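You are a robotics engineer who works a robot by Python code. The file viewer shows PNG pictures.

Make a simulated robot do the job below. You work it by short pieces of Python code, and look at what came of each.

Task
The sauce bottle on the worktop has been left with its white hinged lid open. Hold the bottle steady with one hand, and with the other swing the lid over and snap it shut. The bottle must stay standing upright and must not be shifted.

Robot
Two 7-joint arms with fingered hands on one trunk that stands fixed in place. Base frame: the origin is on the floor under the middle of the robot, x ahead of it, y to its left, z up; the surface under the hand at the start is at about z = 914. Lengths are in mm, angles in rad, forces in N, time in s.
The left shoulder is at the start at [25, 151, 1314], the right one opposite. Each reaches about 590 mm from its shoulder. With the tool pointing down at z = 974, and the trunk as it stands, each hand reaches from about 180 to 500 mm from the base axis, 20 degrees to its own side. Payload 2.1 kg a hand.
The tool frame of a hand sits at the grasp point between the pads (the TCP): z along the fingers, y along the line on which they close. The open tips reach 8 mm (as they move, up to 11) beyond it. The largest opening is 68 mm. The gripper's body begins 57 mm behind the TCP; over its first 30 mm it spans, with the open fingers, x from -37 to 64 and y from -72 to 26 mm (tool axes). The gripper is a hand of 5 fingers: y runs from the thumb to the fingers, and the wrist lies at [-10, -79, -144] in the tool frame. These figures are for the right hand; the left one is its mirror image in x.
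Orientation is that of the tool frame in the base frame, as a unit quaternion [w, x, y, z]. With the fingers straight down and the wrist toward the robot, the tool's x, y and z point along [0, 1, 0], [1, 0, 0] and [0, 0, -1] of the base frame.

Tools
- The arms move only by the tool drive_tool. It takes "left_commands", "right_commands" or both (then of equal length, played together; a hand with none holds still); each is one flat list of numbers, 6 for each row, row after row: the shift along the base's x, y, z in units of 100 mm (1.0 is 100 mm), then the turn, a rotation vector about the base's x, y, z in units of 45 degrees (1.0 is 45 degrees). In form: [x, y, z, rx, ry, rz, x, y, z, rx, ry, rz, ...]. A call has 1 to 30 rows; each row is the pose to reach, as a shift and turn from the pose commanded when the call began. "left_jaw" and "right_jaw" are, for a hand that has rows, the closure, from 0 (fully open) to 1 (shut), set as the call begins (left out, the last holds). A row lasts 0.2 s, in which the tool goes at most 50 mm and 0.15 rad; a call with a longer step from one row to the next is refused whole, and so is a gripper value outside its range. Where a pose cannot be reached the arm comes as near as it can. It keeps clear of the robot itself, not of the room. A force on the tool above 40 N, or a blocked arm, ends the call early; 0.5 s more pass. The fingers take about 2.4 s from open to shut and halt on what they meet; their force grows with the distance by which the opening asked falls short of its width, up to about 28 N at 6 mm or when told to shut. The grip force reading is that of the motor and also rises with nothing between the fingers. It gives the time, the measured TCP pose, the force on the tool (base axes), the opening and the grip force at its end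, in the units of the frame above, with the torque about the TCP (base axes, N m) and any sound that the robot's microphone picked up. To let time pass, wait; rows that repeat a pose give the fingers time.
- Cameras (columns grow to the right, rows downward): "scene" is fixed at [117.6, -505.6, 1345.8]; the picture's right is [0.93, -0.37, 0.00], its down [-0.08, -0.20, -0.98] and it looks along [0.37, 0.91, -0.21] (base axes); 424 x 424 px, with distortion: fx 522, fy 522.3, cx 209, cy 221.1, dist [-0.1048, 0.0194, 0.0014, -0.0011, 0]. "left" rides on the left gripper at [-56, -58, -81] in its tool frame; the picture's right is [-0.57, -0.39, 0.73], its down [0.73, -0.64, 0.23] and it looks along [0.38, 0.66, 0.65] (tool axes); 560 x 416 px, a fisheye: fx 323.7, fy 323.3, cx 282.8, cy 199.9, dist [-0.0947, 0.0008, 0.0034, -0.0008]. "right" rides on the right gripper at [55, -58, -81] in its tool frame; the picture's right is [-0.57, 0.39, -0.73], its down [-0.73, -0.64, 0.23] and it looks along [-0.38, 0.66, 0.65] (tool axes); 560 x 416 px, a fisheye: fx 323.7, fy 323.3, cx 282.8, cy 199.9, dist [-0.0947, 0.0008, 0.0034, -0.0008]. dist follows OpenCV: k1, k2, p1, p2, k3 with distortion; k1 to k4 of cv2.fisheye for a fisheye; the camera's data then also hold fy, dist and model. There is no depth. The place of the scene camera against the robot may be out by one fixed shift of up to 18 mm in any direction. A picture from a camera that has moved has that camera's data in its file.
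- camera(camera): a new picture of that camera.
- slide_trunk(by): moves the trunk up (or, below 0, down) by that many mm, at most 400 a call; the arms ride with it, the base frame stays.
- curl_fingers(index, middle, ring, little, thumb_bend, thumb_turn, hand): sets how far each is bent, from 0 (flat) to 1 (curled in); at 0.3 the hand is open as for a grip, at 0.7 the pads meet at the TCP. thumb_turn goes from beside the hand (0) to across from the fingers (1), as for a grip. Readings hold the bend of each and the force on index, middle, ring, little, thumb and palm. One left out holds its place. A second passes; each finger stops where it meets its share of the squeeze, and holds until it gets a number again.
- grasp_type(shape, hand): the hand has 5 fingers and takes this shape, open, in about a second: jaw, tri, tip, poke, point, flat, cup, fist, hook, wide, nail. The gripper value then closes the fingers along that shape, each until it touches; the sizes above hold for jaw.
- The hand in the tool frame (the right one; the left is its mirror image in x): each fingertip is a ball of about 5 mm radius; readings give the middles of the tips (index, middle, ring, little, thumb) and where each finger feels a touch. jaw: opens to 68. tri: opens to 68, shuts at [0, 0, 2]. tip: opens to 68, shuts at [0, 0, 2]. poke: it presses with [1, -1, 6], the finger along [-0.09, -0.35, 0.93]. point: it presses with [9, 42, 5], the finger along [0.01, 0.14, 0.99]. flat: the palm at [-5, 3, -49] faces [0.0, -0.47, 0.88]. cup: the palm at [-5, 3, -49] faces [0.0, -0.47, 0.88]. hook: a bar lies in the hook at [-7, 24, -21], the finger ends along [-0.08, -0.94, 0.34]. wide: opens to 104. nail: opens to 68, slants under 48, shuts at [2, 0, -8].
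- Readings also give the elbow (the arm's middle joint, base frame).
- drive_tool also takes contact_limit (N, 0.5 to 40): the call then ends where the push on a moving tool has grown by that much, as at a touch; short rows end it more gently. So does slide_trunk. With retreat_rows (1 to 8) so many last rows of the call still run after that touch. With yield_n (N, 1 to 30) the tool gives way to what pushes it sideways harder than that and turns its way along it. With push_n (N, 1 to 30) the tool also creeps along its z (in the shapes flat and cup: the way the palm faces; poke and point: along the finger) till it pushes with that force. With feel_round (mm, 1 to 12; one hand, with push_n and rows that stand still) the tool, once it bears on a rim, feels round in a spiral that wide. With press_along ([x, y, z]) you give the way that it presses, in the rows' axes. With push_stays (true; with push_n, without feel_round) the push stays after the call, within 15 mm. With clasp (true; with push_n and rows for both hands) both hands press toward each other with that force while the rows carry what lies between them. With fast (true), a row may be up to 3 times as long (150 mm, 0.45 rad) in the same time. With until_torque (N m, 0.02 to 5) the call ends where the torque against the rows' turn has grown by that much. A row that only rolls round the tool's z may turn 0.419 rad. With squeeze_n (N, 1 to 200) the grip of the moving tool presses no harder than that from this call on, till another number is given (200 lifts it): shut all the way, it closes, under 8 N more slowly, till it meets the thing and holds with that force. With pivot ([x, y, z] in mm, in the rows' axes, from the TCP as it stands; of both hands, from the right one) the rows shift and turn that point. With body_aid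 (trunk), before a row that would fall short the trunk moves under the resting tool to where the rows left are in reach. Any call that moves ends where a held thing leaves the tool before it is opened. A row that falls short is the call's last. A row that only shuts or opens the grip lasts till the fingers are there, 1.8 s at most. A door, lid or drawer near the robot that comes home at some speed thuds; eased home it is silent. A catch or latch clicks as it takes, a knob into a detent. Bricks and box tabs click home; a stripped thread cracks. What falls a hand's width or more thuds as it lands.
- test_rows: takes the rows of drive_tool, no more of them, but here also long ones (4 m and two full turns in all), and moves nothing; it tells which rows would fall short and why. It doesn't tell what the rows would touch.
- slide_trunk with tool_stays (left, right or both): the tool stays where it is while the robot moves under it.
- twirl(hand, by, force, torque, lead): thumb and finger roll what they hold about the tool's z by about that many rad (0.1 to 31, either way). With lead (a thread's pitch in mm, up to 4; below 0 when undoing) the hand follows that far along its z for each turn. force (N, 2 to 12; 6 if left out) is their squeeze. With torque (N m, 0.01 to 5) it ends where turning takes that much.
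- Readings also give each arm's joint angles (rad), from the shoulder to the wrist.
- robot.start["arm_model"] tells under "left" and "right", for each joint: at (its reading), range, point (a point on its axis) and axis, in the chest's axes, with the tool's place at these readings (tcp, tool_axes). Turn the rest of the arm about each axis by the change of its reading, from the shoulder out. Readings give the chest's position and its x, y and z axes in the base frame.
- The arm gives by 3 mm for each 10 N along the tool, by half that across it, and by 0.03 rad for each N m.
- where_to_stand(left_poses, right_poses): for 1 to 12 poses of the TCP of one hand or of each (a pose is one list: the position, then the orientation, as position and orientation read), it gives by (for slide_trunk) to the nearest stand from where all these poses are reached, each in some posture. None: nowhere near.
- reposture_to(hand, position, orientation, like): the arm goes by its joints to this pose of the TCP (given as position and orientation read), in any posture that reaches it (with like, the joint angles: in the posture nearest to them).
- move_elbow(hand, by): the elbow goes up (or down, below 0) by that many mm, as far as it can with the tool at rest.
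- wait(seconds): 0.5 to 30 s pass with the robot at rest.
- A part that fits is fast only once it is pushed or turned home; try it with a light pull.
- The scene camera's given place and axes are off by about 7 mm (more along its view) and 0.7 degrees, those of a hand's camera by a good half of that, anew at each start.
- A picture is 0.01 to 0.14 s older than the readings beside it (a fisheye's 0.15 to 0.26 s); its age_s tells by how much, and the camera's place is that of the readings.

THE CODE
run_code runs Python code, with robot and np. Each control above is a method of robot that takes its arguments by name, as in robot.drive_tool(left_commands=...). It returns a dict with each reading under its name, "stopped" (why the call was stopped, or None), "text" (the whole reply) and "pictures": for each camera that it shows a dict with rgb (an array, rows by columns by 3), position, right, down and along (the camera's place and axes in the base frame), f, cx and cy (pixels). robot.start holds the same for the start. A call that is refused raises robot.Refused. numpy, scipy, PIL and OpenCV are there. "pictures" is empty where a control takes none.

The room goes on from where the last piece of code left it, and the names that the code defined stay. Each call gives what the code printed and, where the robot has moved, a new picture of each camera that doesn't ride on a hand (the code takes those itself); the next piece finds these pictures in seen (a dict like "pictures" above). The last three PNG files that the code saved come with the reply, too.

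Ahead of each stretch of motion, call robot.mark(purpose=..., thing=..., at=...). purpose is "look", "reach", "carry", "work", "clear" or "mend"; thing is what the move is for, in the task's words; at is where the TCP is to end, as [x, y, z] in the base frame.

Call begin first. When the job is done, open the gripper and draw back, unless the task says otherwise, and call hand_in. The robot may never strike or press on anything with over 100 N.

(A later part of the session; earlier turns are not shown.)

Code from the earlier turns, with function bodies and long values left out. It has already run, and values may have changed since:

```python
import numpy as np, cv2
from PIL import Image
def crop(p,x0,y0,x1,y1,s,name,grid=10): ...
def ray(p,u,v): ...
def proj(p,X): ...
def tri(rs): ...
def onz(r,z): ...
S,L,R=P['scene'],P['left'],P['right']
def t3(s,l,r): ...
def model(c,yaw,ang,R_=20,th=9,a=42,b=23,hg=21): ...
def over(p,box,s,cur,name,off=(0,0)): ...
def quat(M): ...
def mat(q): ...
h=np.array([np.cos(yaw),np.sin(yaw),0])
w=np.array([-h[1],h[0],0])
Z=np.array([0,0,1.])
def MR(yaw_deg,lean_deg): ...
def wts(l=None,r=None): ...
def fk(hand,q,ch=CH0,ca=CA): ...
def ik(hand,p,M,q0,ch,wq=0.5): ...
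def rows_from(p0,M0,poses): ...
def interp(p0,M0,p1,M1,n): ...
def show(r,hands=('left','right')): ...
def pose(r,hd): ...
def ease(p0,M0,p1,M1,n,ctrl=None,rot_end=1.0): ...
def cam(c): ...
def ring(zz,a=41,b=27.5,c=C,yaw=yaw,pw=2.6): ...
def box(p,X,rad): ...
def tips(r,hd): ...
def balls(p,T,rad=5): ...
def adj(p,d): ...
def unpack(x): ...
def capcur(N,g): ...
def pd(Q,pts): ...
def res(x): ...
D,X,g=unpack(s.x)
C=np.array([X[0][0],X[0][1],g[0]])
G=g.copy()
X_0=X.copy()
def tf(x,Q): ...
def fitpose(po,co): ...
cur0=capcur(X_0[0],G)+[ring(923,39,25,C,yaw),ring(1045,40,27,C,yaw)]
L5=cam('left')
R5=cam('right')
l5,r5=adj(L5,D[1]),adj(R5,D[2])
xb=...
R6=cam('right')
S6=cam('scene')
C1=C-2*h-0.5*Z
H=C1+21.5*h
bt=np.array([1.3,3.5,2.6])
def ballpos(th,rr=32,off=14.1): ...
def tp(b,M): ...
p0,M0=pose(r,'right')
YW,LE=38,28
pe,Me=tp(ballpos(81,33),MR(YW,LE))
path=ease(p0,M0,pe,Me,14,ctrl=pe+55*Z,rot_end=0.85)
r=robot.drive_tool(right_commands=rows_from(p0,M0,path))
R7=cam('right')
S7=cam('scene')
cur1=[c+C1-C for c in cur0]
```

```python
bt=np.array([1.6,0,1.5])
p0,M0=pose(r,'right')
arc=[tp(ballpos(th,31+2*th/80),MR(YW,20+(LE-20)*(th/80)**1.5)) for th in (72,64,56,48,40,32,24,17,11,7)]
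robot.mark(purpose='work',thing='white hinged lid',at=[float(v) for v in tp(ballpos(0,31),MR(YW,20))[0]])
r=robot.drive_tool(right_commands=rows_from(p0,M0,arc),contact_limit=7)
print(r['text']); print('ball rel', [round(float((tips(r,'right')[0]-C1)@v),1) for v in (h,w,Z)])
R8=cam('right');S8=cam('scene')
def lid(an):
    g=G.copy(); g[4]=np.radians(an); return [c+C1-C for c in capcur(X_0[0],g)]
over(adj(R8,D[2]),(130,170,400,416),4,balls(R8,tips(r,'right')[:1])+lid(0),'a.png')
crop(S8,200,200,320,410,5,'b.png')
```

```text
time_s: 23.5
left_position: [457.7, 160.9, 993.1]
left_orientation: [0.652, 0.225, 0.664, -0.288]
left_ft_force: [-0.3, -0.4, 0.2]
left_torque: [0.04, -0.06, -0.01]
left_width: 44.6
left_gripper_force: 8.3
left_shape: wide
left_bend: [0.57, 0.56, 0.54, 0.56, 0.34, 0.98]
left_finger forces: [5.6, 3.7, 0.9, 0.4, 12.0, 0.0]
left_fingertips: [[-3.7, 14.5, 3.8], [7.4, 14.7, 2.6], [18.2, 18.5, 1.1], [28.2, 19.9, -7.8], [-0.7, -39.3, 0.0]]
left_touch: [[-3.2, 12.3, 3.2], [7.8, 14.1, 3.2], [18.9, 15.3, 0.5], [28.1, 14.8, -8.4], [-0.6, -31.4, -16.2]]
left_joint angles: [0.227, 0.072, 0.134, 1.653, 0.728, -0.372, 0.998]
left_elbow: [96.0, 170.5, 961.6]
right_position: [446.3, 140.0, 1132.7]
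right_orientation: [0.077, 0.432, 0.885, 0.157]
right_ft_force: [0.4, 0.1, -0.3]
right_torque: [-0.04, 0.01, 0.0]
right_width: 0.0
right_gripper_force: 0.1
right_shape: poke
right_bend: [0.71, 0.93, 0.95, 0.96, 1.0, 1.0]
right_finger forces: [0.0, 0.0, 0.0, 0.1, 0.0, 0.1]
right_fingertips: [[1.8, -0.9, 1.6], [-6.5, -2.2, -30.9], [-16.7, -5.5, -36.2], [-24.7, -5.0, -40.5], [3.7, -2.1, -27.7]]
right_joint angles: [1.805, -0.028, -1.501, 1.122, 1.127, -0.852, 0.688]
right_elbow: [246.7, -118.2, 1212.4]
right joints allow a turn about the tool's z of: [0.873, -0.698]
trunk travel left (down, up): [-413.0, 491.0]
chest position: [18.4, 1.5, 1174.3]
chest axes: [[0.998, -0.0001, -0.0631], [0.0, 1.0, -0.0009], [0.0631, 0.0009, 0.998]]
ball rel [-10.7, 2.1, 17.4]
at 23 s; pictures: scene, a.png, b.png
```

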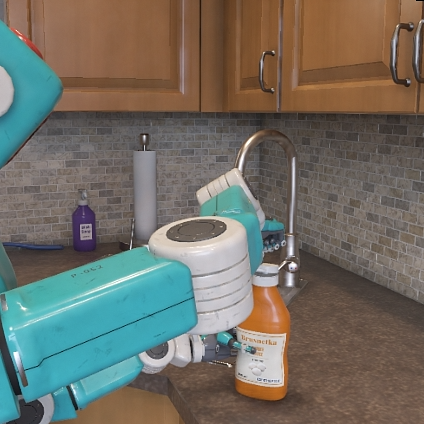

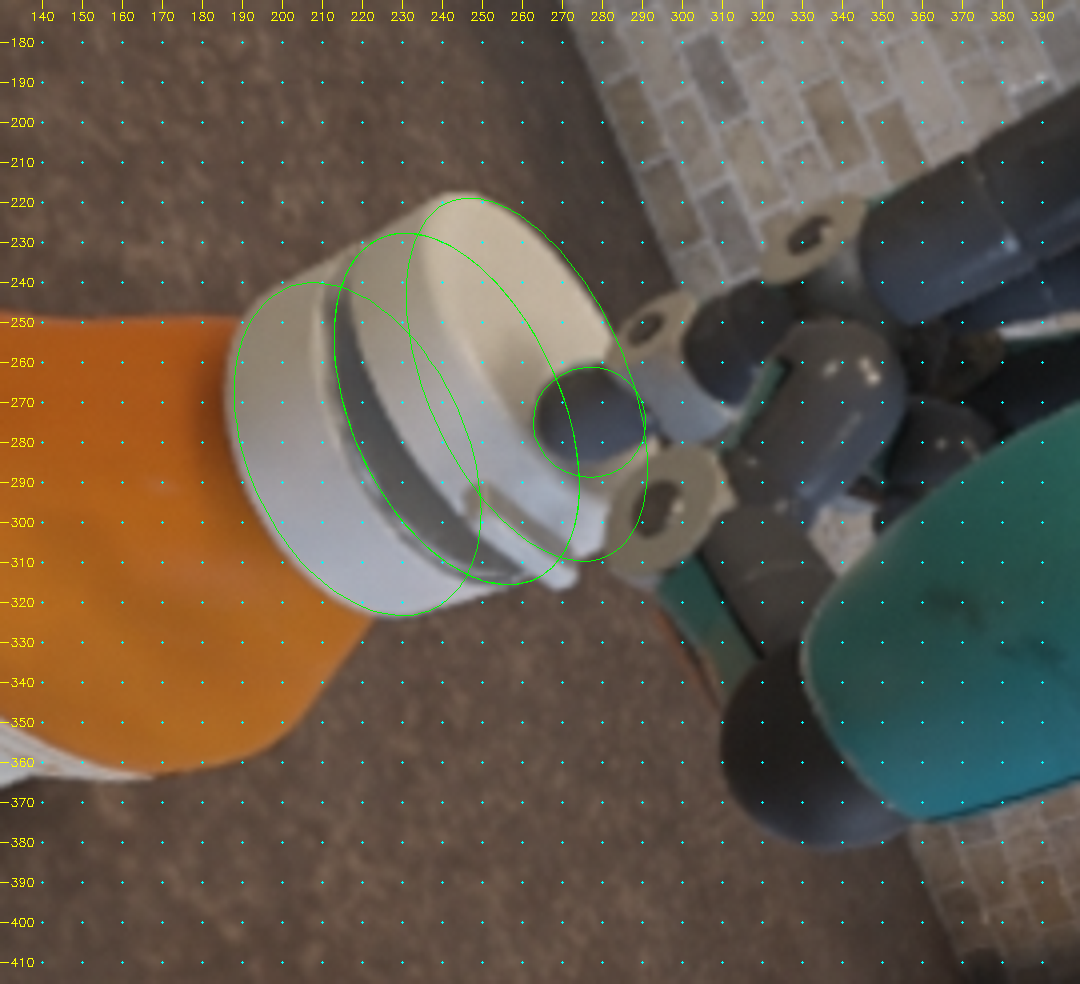

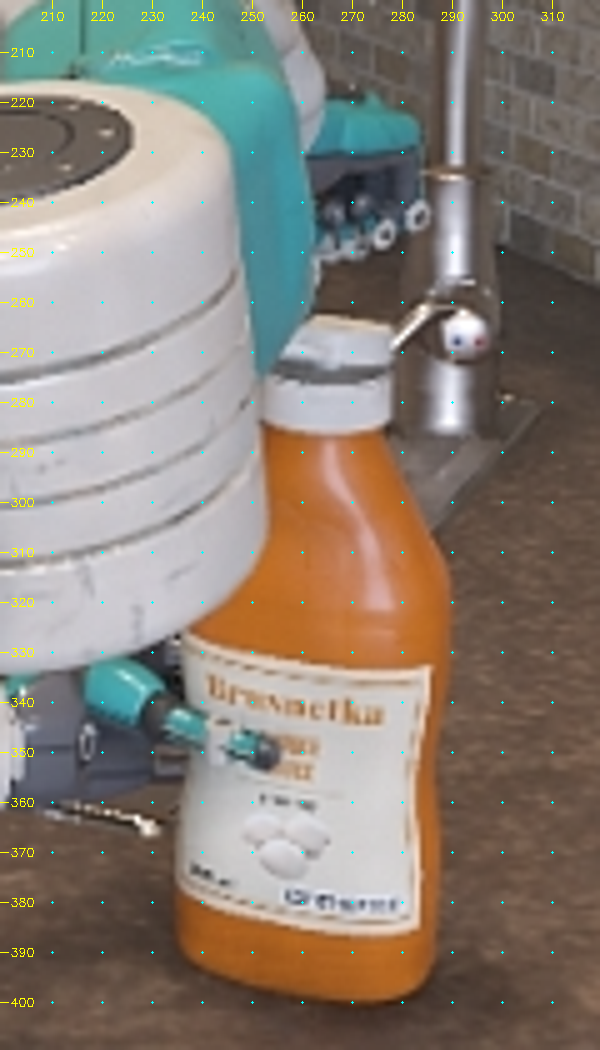

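```python
p0,M0=pose(r,'right')
robot.mark(purpose='work',thing='white hinged lid',at=[float(v) for v in p0-5*Z])
r=robot.drive_tool(right_commands=rows_from(p0,M0,[(p0-d*Z,M0) for d in (1.5,3,4,5,6,7,8,9,10)]),contact_limit=20)
print(r['text']); print('ball rel', [round(float((tips(r,'right')[0]-C1)@v),1) for v in (h,w,Z)])
R9=cam('right');S9=cam('scene')
over(adj(R9,D[2]),(130,170,400,416),4,balls(R9,tips(r,'right')[:1]),'a.png')
crop(S9,200,200,320,410,5,'b.png')
```

```text
time_s: 25.8
left_position: [457.5, 160.9, 993.1]
left_orientation: [0.652, 0.225, 0.664, -0.287]
left_ft_force: [-0.1, -0.6, 0.9]
left_torque: [0.06, -0.03, 0.03]
left_width: 44.7
left_gripper_force: 8.2
left_shape: wide
left_bend: [0.57, 0.56, 0.54, 0.55, 0.35, 0.98]
left_finger forces: [5.1, 3.6, 1.4, 0.5, 11.8, 0.0]
left_fingertips: [[-3.7, 14.5, 3.8], [7.4, 14.7, 2.6], [18.2, 18.5, 1.1], [28.0, 18.3, -6.6], [-0.7, -39.3, 0.0]]
left_touch: [[-4.0, 13.1, 3.1], [6.8, 12.9, 3.4], [19.3, 15.9, 0.8], [29.1, 14.8, -7.3], [-1.4, -31.7, -15.5]]
left_joint angles: [0.229, 0.072, 0.134, 1.649, 0.728, -0.37, 0.998]
left_elbow: [92.8, 171.1, 965.0]
right_position: [444.1, 138.0, 1124.4]
right_orientation: [0.077, 0.431, 0.885, 0.158]
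right_ft_force: [-1.0, 0.0, 2.6]
right_torque: [0.0, -0.01, 0.01]
right_width: 0.0
right_gripper_force: 0.1
right_shape: poke
right_bend: [0.71, 0.93, 0.95, 0.96, 1.0, 1.0]
right_finger forces: [2.7, 0.0, 0.0, 0.0, 0.0, 0.0]
right_fingertips: [[1.9, -0.7, 2.2], [-6.5, -2.2, -30.9], [-16.7, -5.5, -36.2], [-24.7, -5.0, -40.5], [3.7, -2.1, -27.7]]
right_touch: [[2.9, -0.2, 6.7], -, -, -, -]
right_joint angles: [1.784, -0.016, -1.511, 1.15, 1.096, -0.841, 0.716]
right_elbow: [248.5, -119.2, 1209.7]
right joints allow a turn about the tool's z of: [1.047, -0.698]
trunk travel left (down, up): [-413.0, 491.0]
chest position: [16.9, 1.0, 1173.0]
chest axes: [[0.998, 0.0, -0.0625], [0.0, 1.0, -0.0008], [0.0625, 0.0008, 0.998]]
heard: click
ball rel [-13.2, 2.4, 8.6]
at 26 s; pictures: scene, a.png, b.png
```

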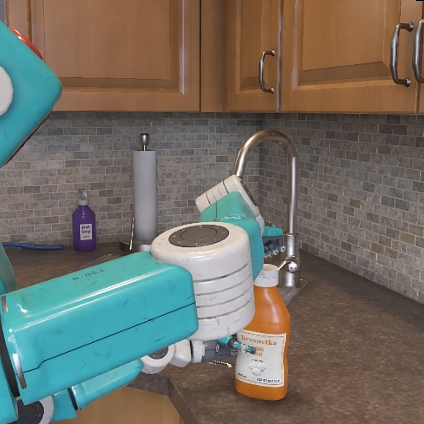

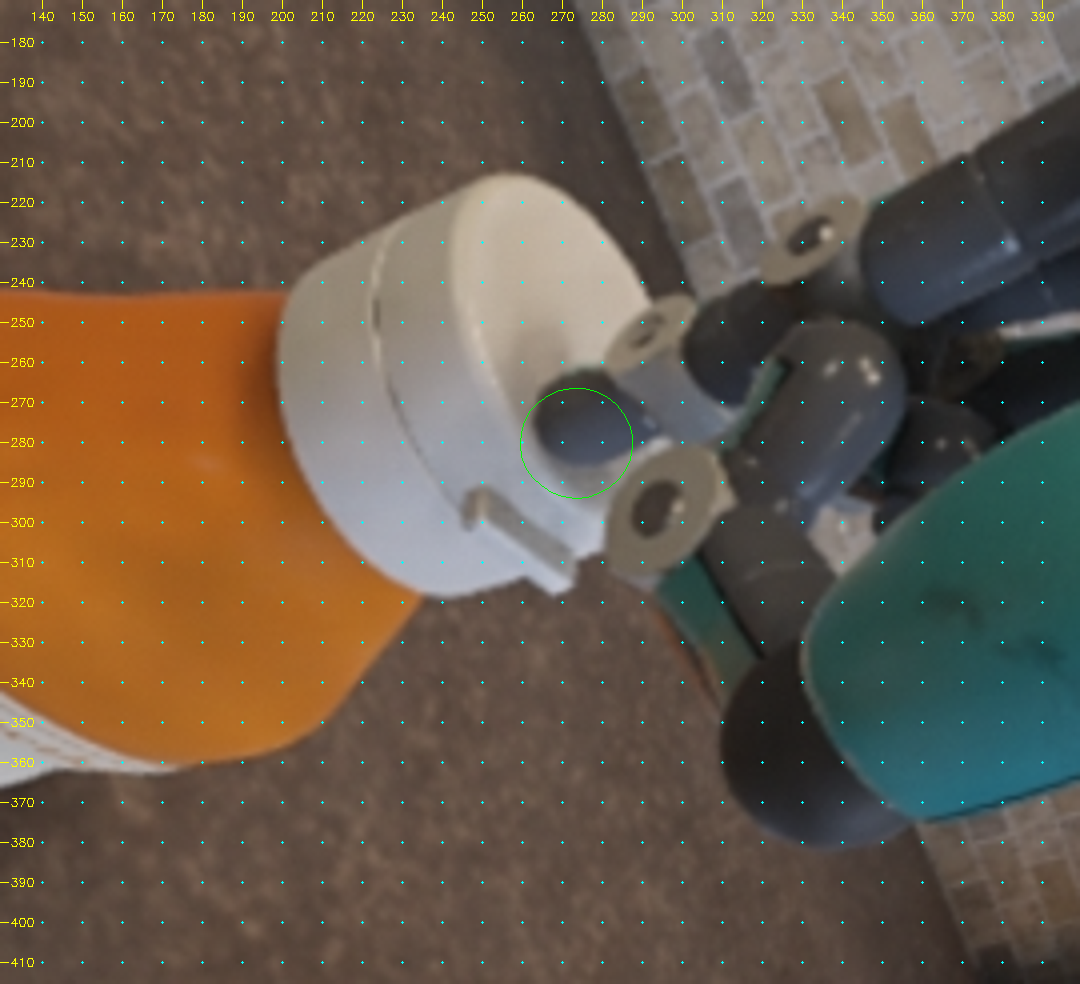

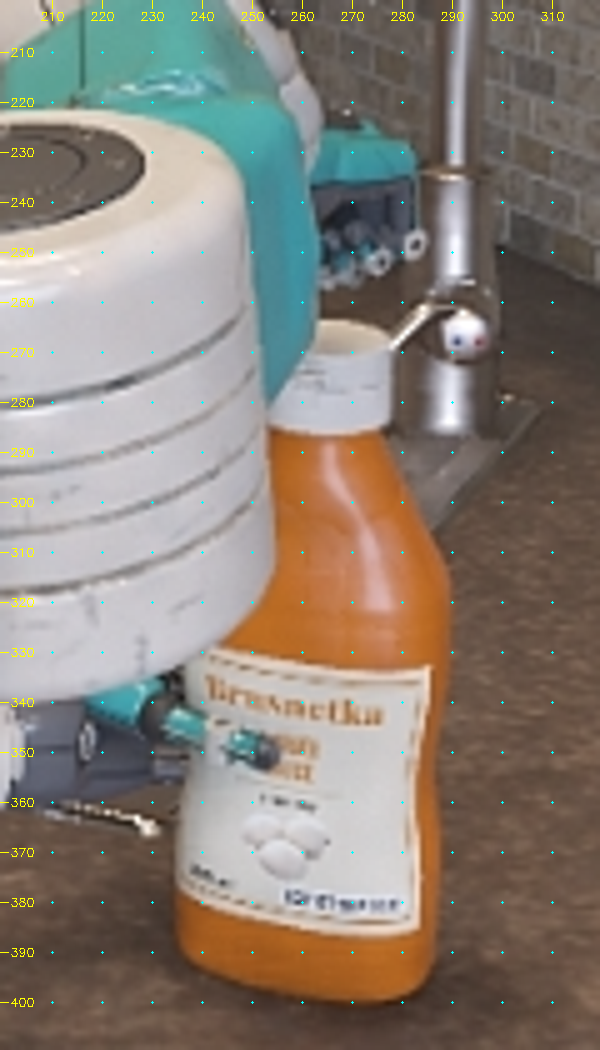

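```python
p0,M0=pose(r,'right')
pe=p0+np.array([-15,-35,100.])
rows=rows_from(p0,M0,ease(p0,M0,pe,M0,7,ctrl=p0+55*Z))
print(robot.test_rows(right_commands=rows)['text'].split('\n')[0])
robot.mark(purpose='clear',thing='white hinged lid',at=[float(v) for v in pe])
r=robot.drive_tool(right_commands=rows)
show(r)
R10=cam('right');S10=cam('scene')
crop(R10,*box(adj(R10,D[2]),C1,70),6,'a.png')
crop(S10,200,200,320,410,5,'b.png')
```

```text
every row is in reach
t 27.7 stopped None
  left_position [457.7, 161.0, 992.9]
  left_orientation [0.652, 0.225, 0.664, -0.288]
  left_ft_force [1.0, -0.2, 0.2]
  left_torque [0.05, -0.06, 0.02]
  left_width 44.2
  left_gripper_force 7.3
  left_shape wide
  left_bend [0.57, 0.56, 0.54, 0.54, 0.35, 0.98]
  left_finger forces [5.3, 4.0, 1.2, 0.0, 11.2, 0.0]
  left_fingertips [[-3.7, 14.5, 3.8], [7.4, 14.7, 2.6], [18.2, 18.5, 1.1], [28.3, 20.1, -8.0], [-0.7, -39.3, 0.0]]
  left_touch [[-4.3, 13.2, 3.3], [6.6, 14.3, 2.6], [19.2, 14.6, 0.8], None, [-0.5, -32.2, -15.7]]
  left_joint angles [0.227, 0.073, 0.134, 1.653, 0.73, -0.37, 0.998]
  left_elbow [92.8, 168.9, 959.6]
  right_position [429.1, 104.7, 1224.0]
  right_orientation [0.078, 0.432, 0.885, 0.157]
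  right_ft_force [0.1, -0.1, 0.1]
  right_torque [-0.03, -0.02, -0.02]
  right_width 0.0
  right_gripper_force 0.1
  right_shape poke
  right_bend [0.71, 0.93, 0.95, 0.96, 1.0, 1.0]
  right_finger forces [0.1, 0.0, 0.0, 0.0, 0.0, 0.0]
  right_fingertips [[1.5, 0.0, 2.6], [-6.5, -2.2, -30.9], [-16.7, -5.5, -36.2], [-24.7, -5.0, -40.5], [3.7, -2.1, -27.7]]
  right_joint angles [1.983, 0.075, -1.33, 1.161, 1.312, -1.063, 0.545]
  right_elbow [237.1, -142.0, 1254.7]
  right joints allow a turn about the tool's z of [1.047, -0.698]
  trunk travel left (down, up) [-413.0, 491.0]
  chest position [19.0, 1.1, 1174.8]
  chest axes [[0.998, 0.0, -0.0632], [0.0, 1.0, -0.0009], [0.0632, 0.0009, 0.998]]
at 28 s; pictures: scene, a.png, b.png
```

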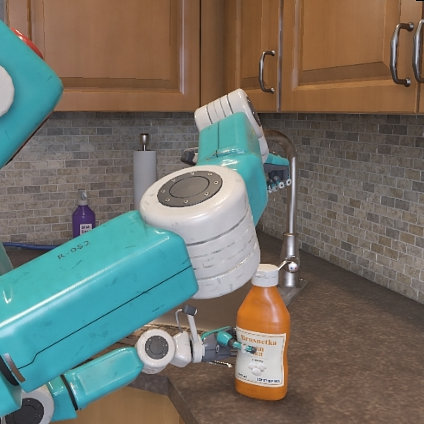

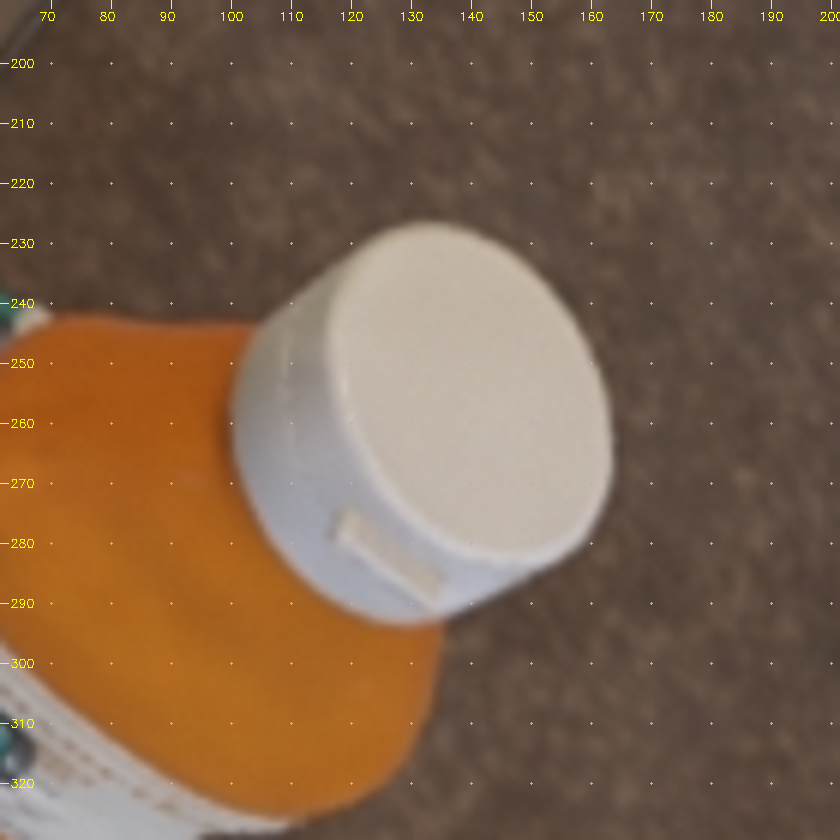

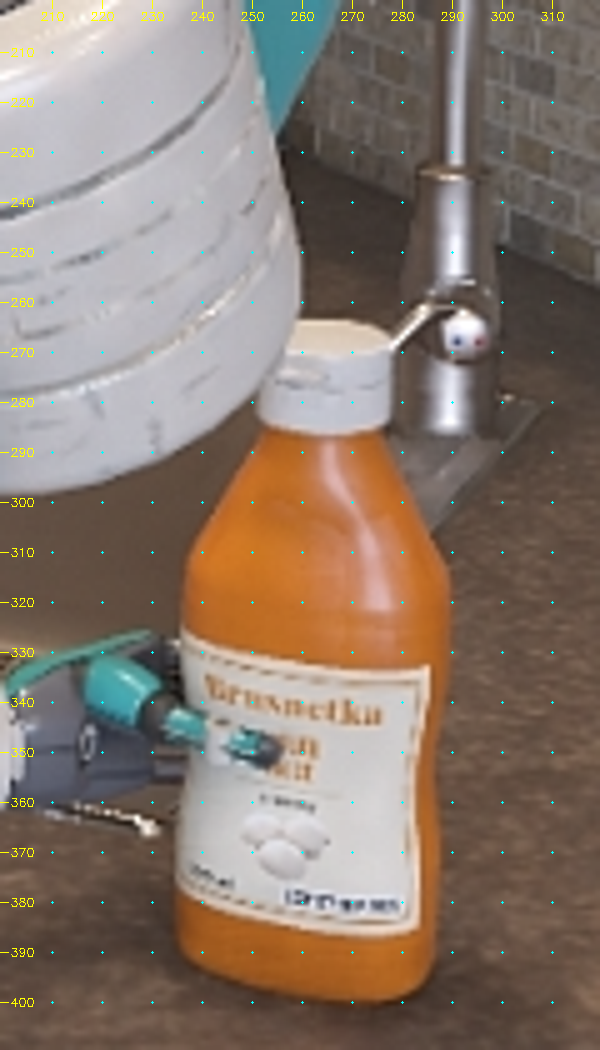

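```python
p0,M0=pose(r,'left')
pe=p0+115*w-9*h+25*Z
rows=rows_from(p0,M0,ease(p0,M0,pe,M0,8,ctrl=p0+60*w-6*h))
print(robot.test_rows(left_commands=rows)['text'].split('\n')[0])
robot.mark(purpose='clear',thing='sauce bottle',at=[float(v) for v in pe])
r=robot.drive_tool(left_commands=[0.]*6,left_jaw=0.0)
print(r['left_width'],r['left_finger forces'],r['left_fingertips'],r['stopped'])
if r['left_width']>80 and max(r['left_finger forces'])<0.6:
    r=robot.drive_tool(left_commands=rows)
print(r['text'])
L11=cam('left');R11=cam('right');S11=cam('scene')
over(adj(L11,D[1]),(280,0,560,416),3,capcur(X_0[0],np.r_[G[:4],0,G[5:]])+cur0[4:],'a.png')
a=crop(S,220,230,310,410,5,'b.png');b=crop(S11,220,230,310,410,5,'b.png');Image.fromarray(np.hstack([a,b])).save('b.png')
crop(R11,*box(adj(R11,D[2]),C1,70),6,'c.png')
```

```text
every row is in reach
103.8 [0.0, 0.1, 0.1, 0.1, 0.0, 0.0] [[-4.8, 56.6, -9.5], [7.4, 55.5, -8.5], [18.2, 57.6, -12.5], [30.3, 50.2, -24.8], [-0.6, -55.4, -9.4]] None
time_s: 31.3
left_position: [366.7, 231.9, 1019.9]
left_orientation: [0.652, 0.223, 0.665, -0.288]
left_ft_force: [0.0, -0.8, -0.3]
left_torque: [0.0, 0.03, -0.02]
left_width: 103.8
left_gripper_force: 0.0
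left_shape: wide
left_bend: [0.11, 0.14, 0.1, 0.0, 0.0, 1.0]
left_finger forces: [0.1, 0.1, 0.1, 0.1, 0.0, 0.0]
left_fingertips: [[-4.8, 56.6, -9.5], [7.4, 55.5, -8.5], [18.2, 57.6, -12.5], [30.3, 50.2, -24.8], [-0.6, -55.4, -9.4]]
left_joint angles: [-0.194, 0.393, 0.318, 2.061, 0.937, -0.398, 1.211]
left_elbow: [8.1, 241.9, 972.7]
right_position: [429.1, 104.7, 1223.5]
right_orientation: [0.078, 0.432, 0.885, 0.157]
right_ft_force: [-0.1, -0.3, 0.3]
right_torque: [0.02, 0.01, 0.02]
right_width: 0.0
right_gripper_force: 0.1
right_shape: poke
right_bend: [0.71, 0.93, 0.95, 0.96, 1.0, 1.0]
right_finger forces: [0.0, 0.0, 0.0, 0.0, 0.0, 0.1]
right_fingertips: [[1.5, 0.0, 2.6], [-6.5, -2.2, -30.9], [-16.7, -5.5, -36.2], [-24.7, -5.0, -40.5], [3.7, -2.1, -27.7]]
right_joint angles: [2.0, 0.079, -1.367, 1.152, 1.347, -1.037, 0.545]
right_elbow: [237.6, -141.3, 1260.1]
left joints allow a turn about the tool's z of: [5.061, -2.443]
trunk travel left (down, up): [-413.0, 491.0]
chest position: [17.2, 1.7, 1173.1]
chest axes: [[0.9981, -0.0001, -0.0622], [0.0, 1.0, -0.0013], [0.0622, 0.0013, 0.9981]]
at 31 s; pictures: scene, a.png, b.png, c.png
```

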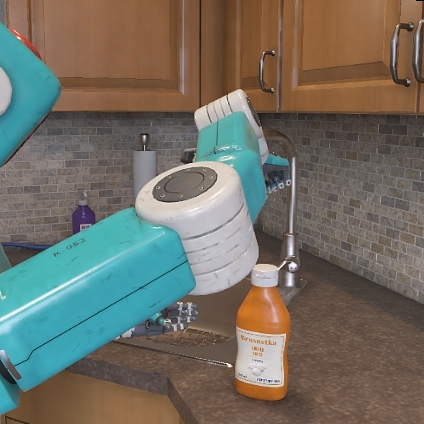

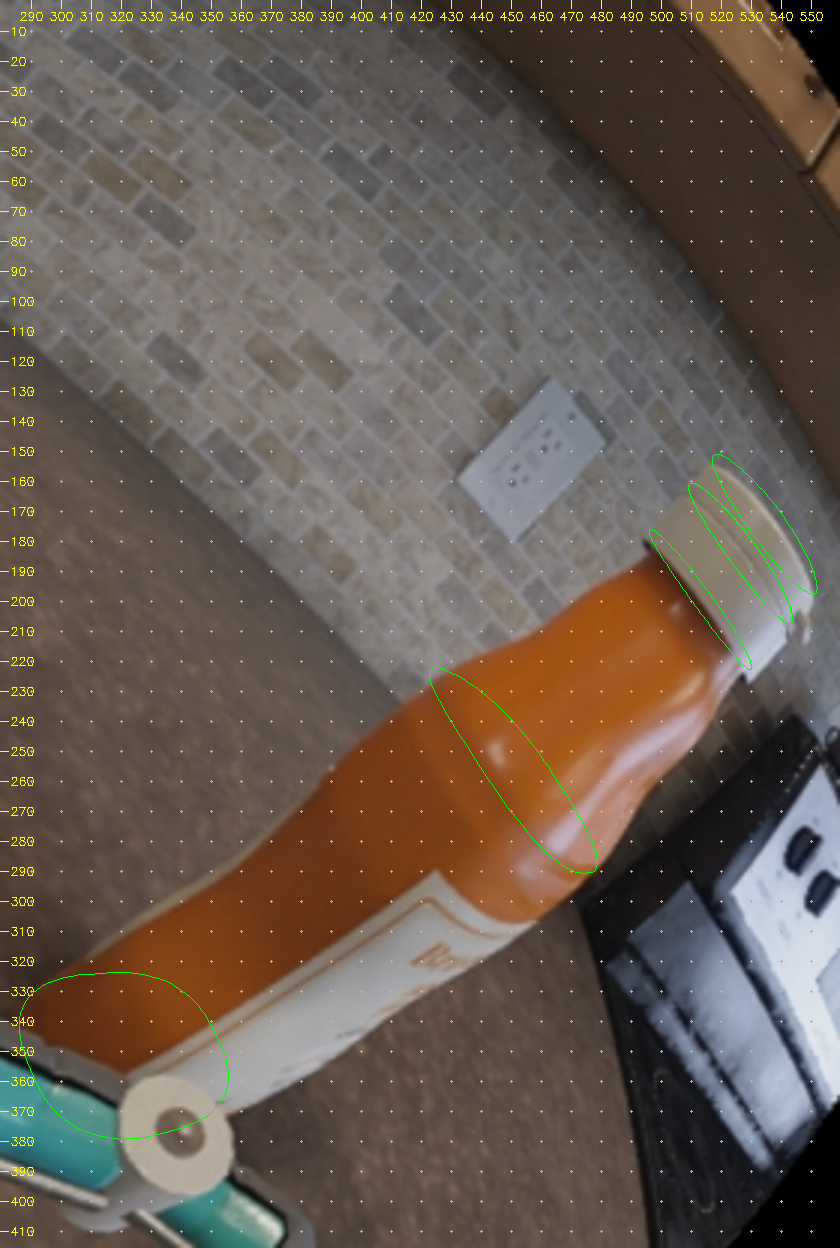

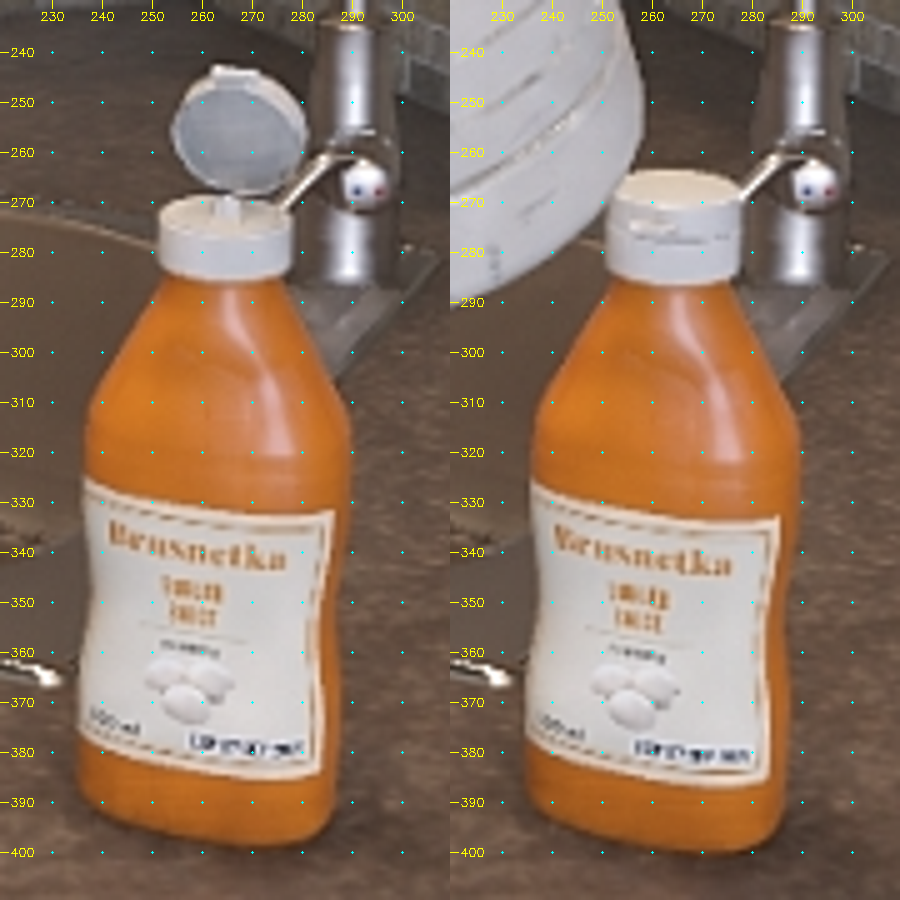

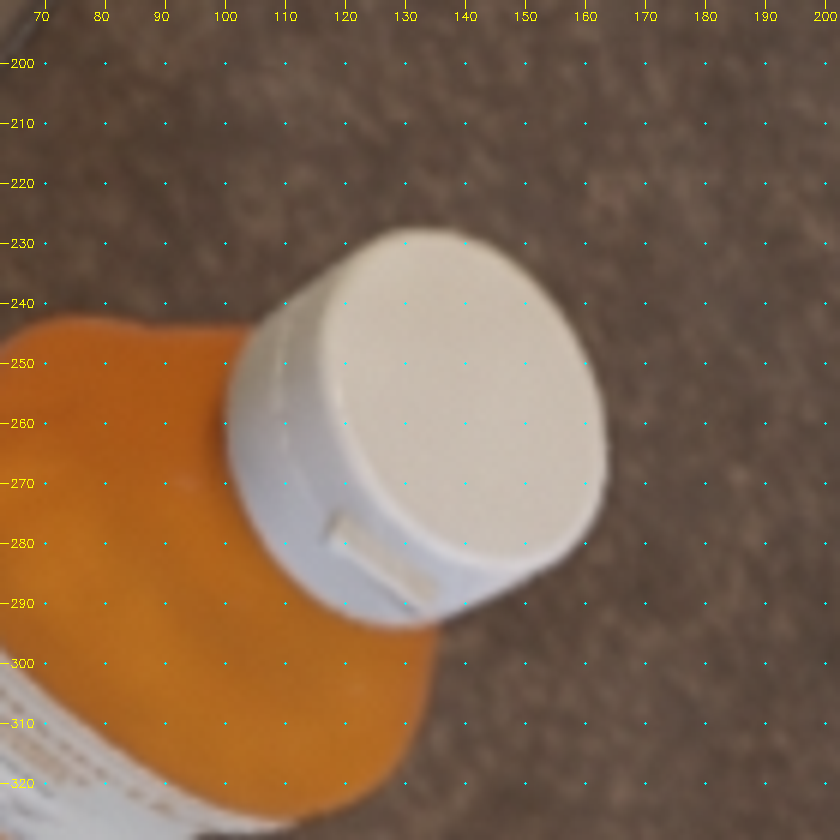

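```python
robot.mark(purpose='clear',thing='white hinged lid',at=r['right_position'])
r=robot.grasp_type(shape='jaw',hand='right')
print(r['right_width'],r['right_finger forces'],r['right_ft_force'],r['stopped'],r.get('heard'))
```

```text
61.8 [0.0, 0.0, 0.0, 0.1, 0.0, 0.0] [-0.1, 0.4, 0.0] None None
at 32 s; pictures: scene
```

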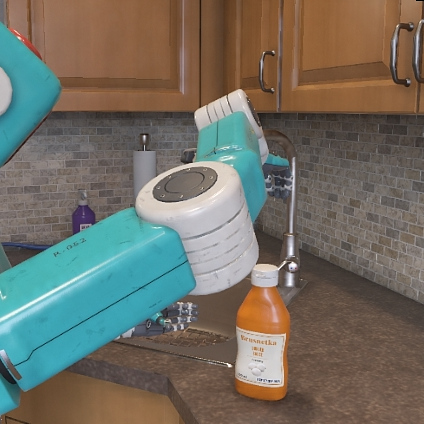

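Request:
hand_in()

```text
Handed in.
```

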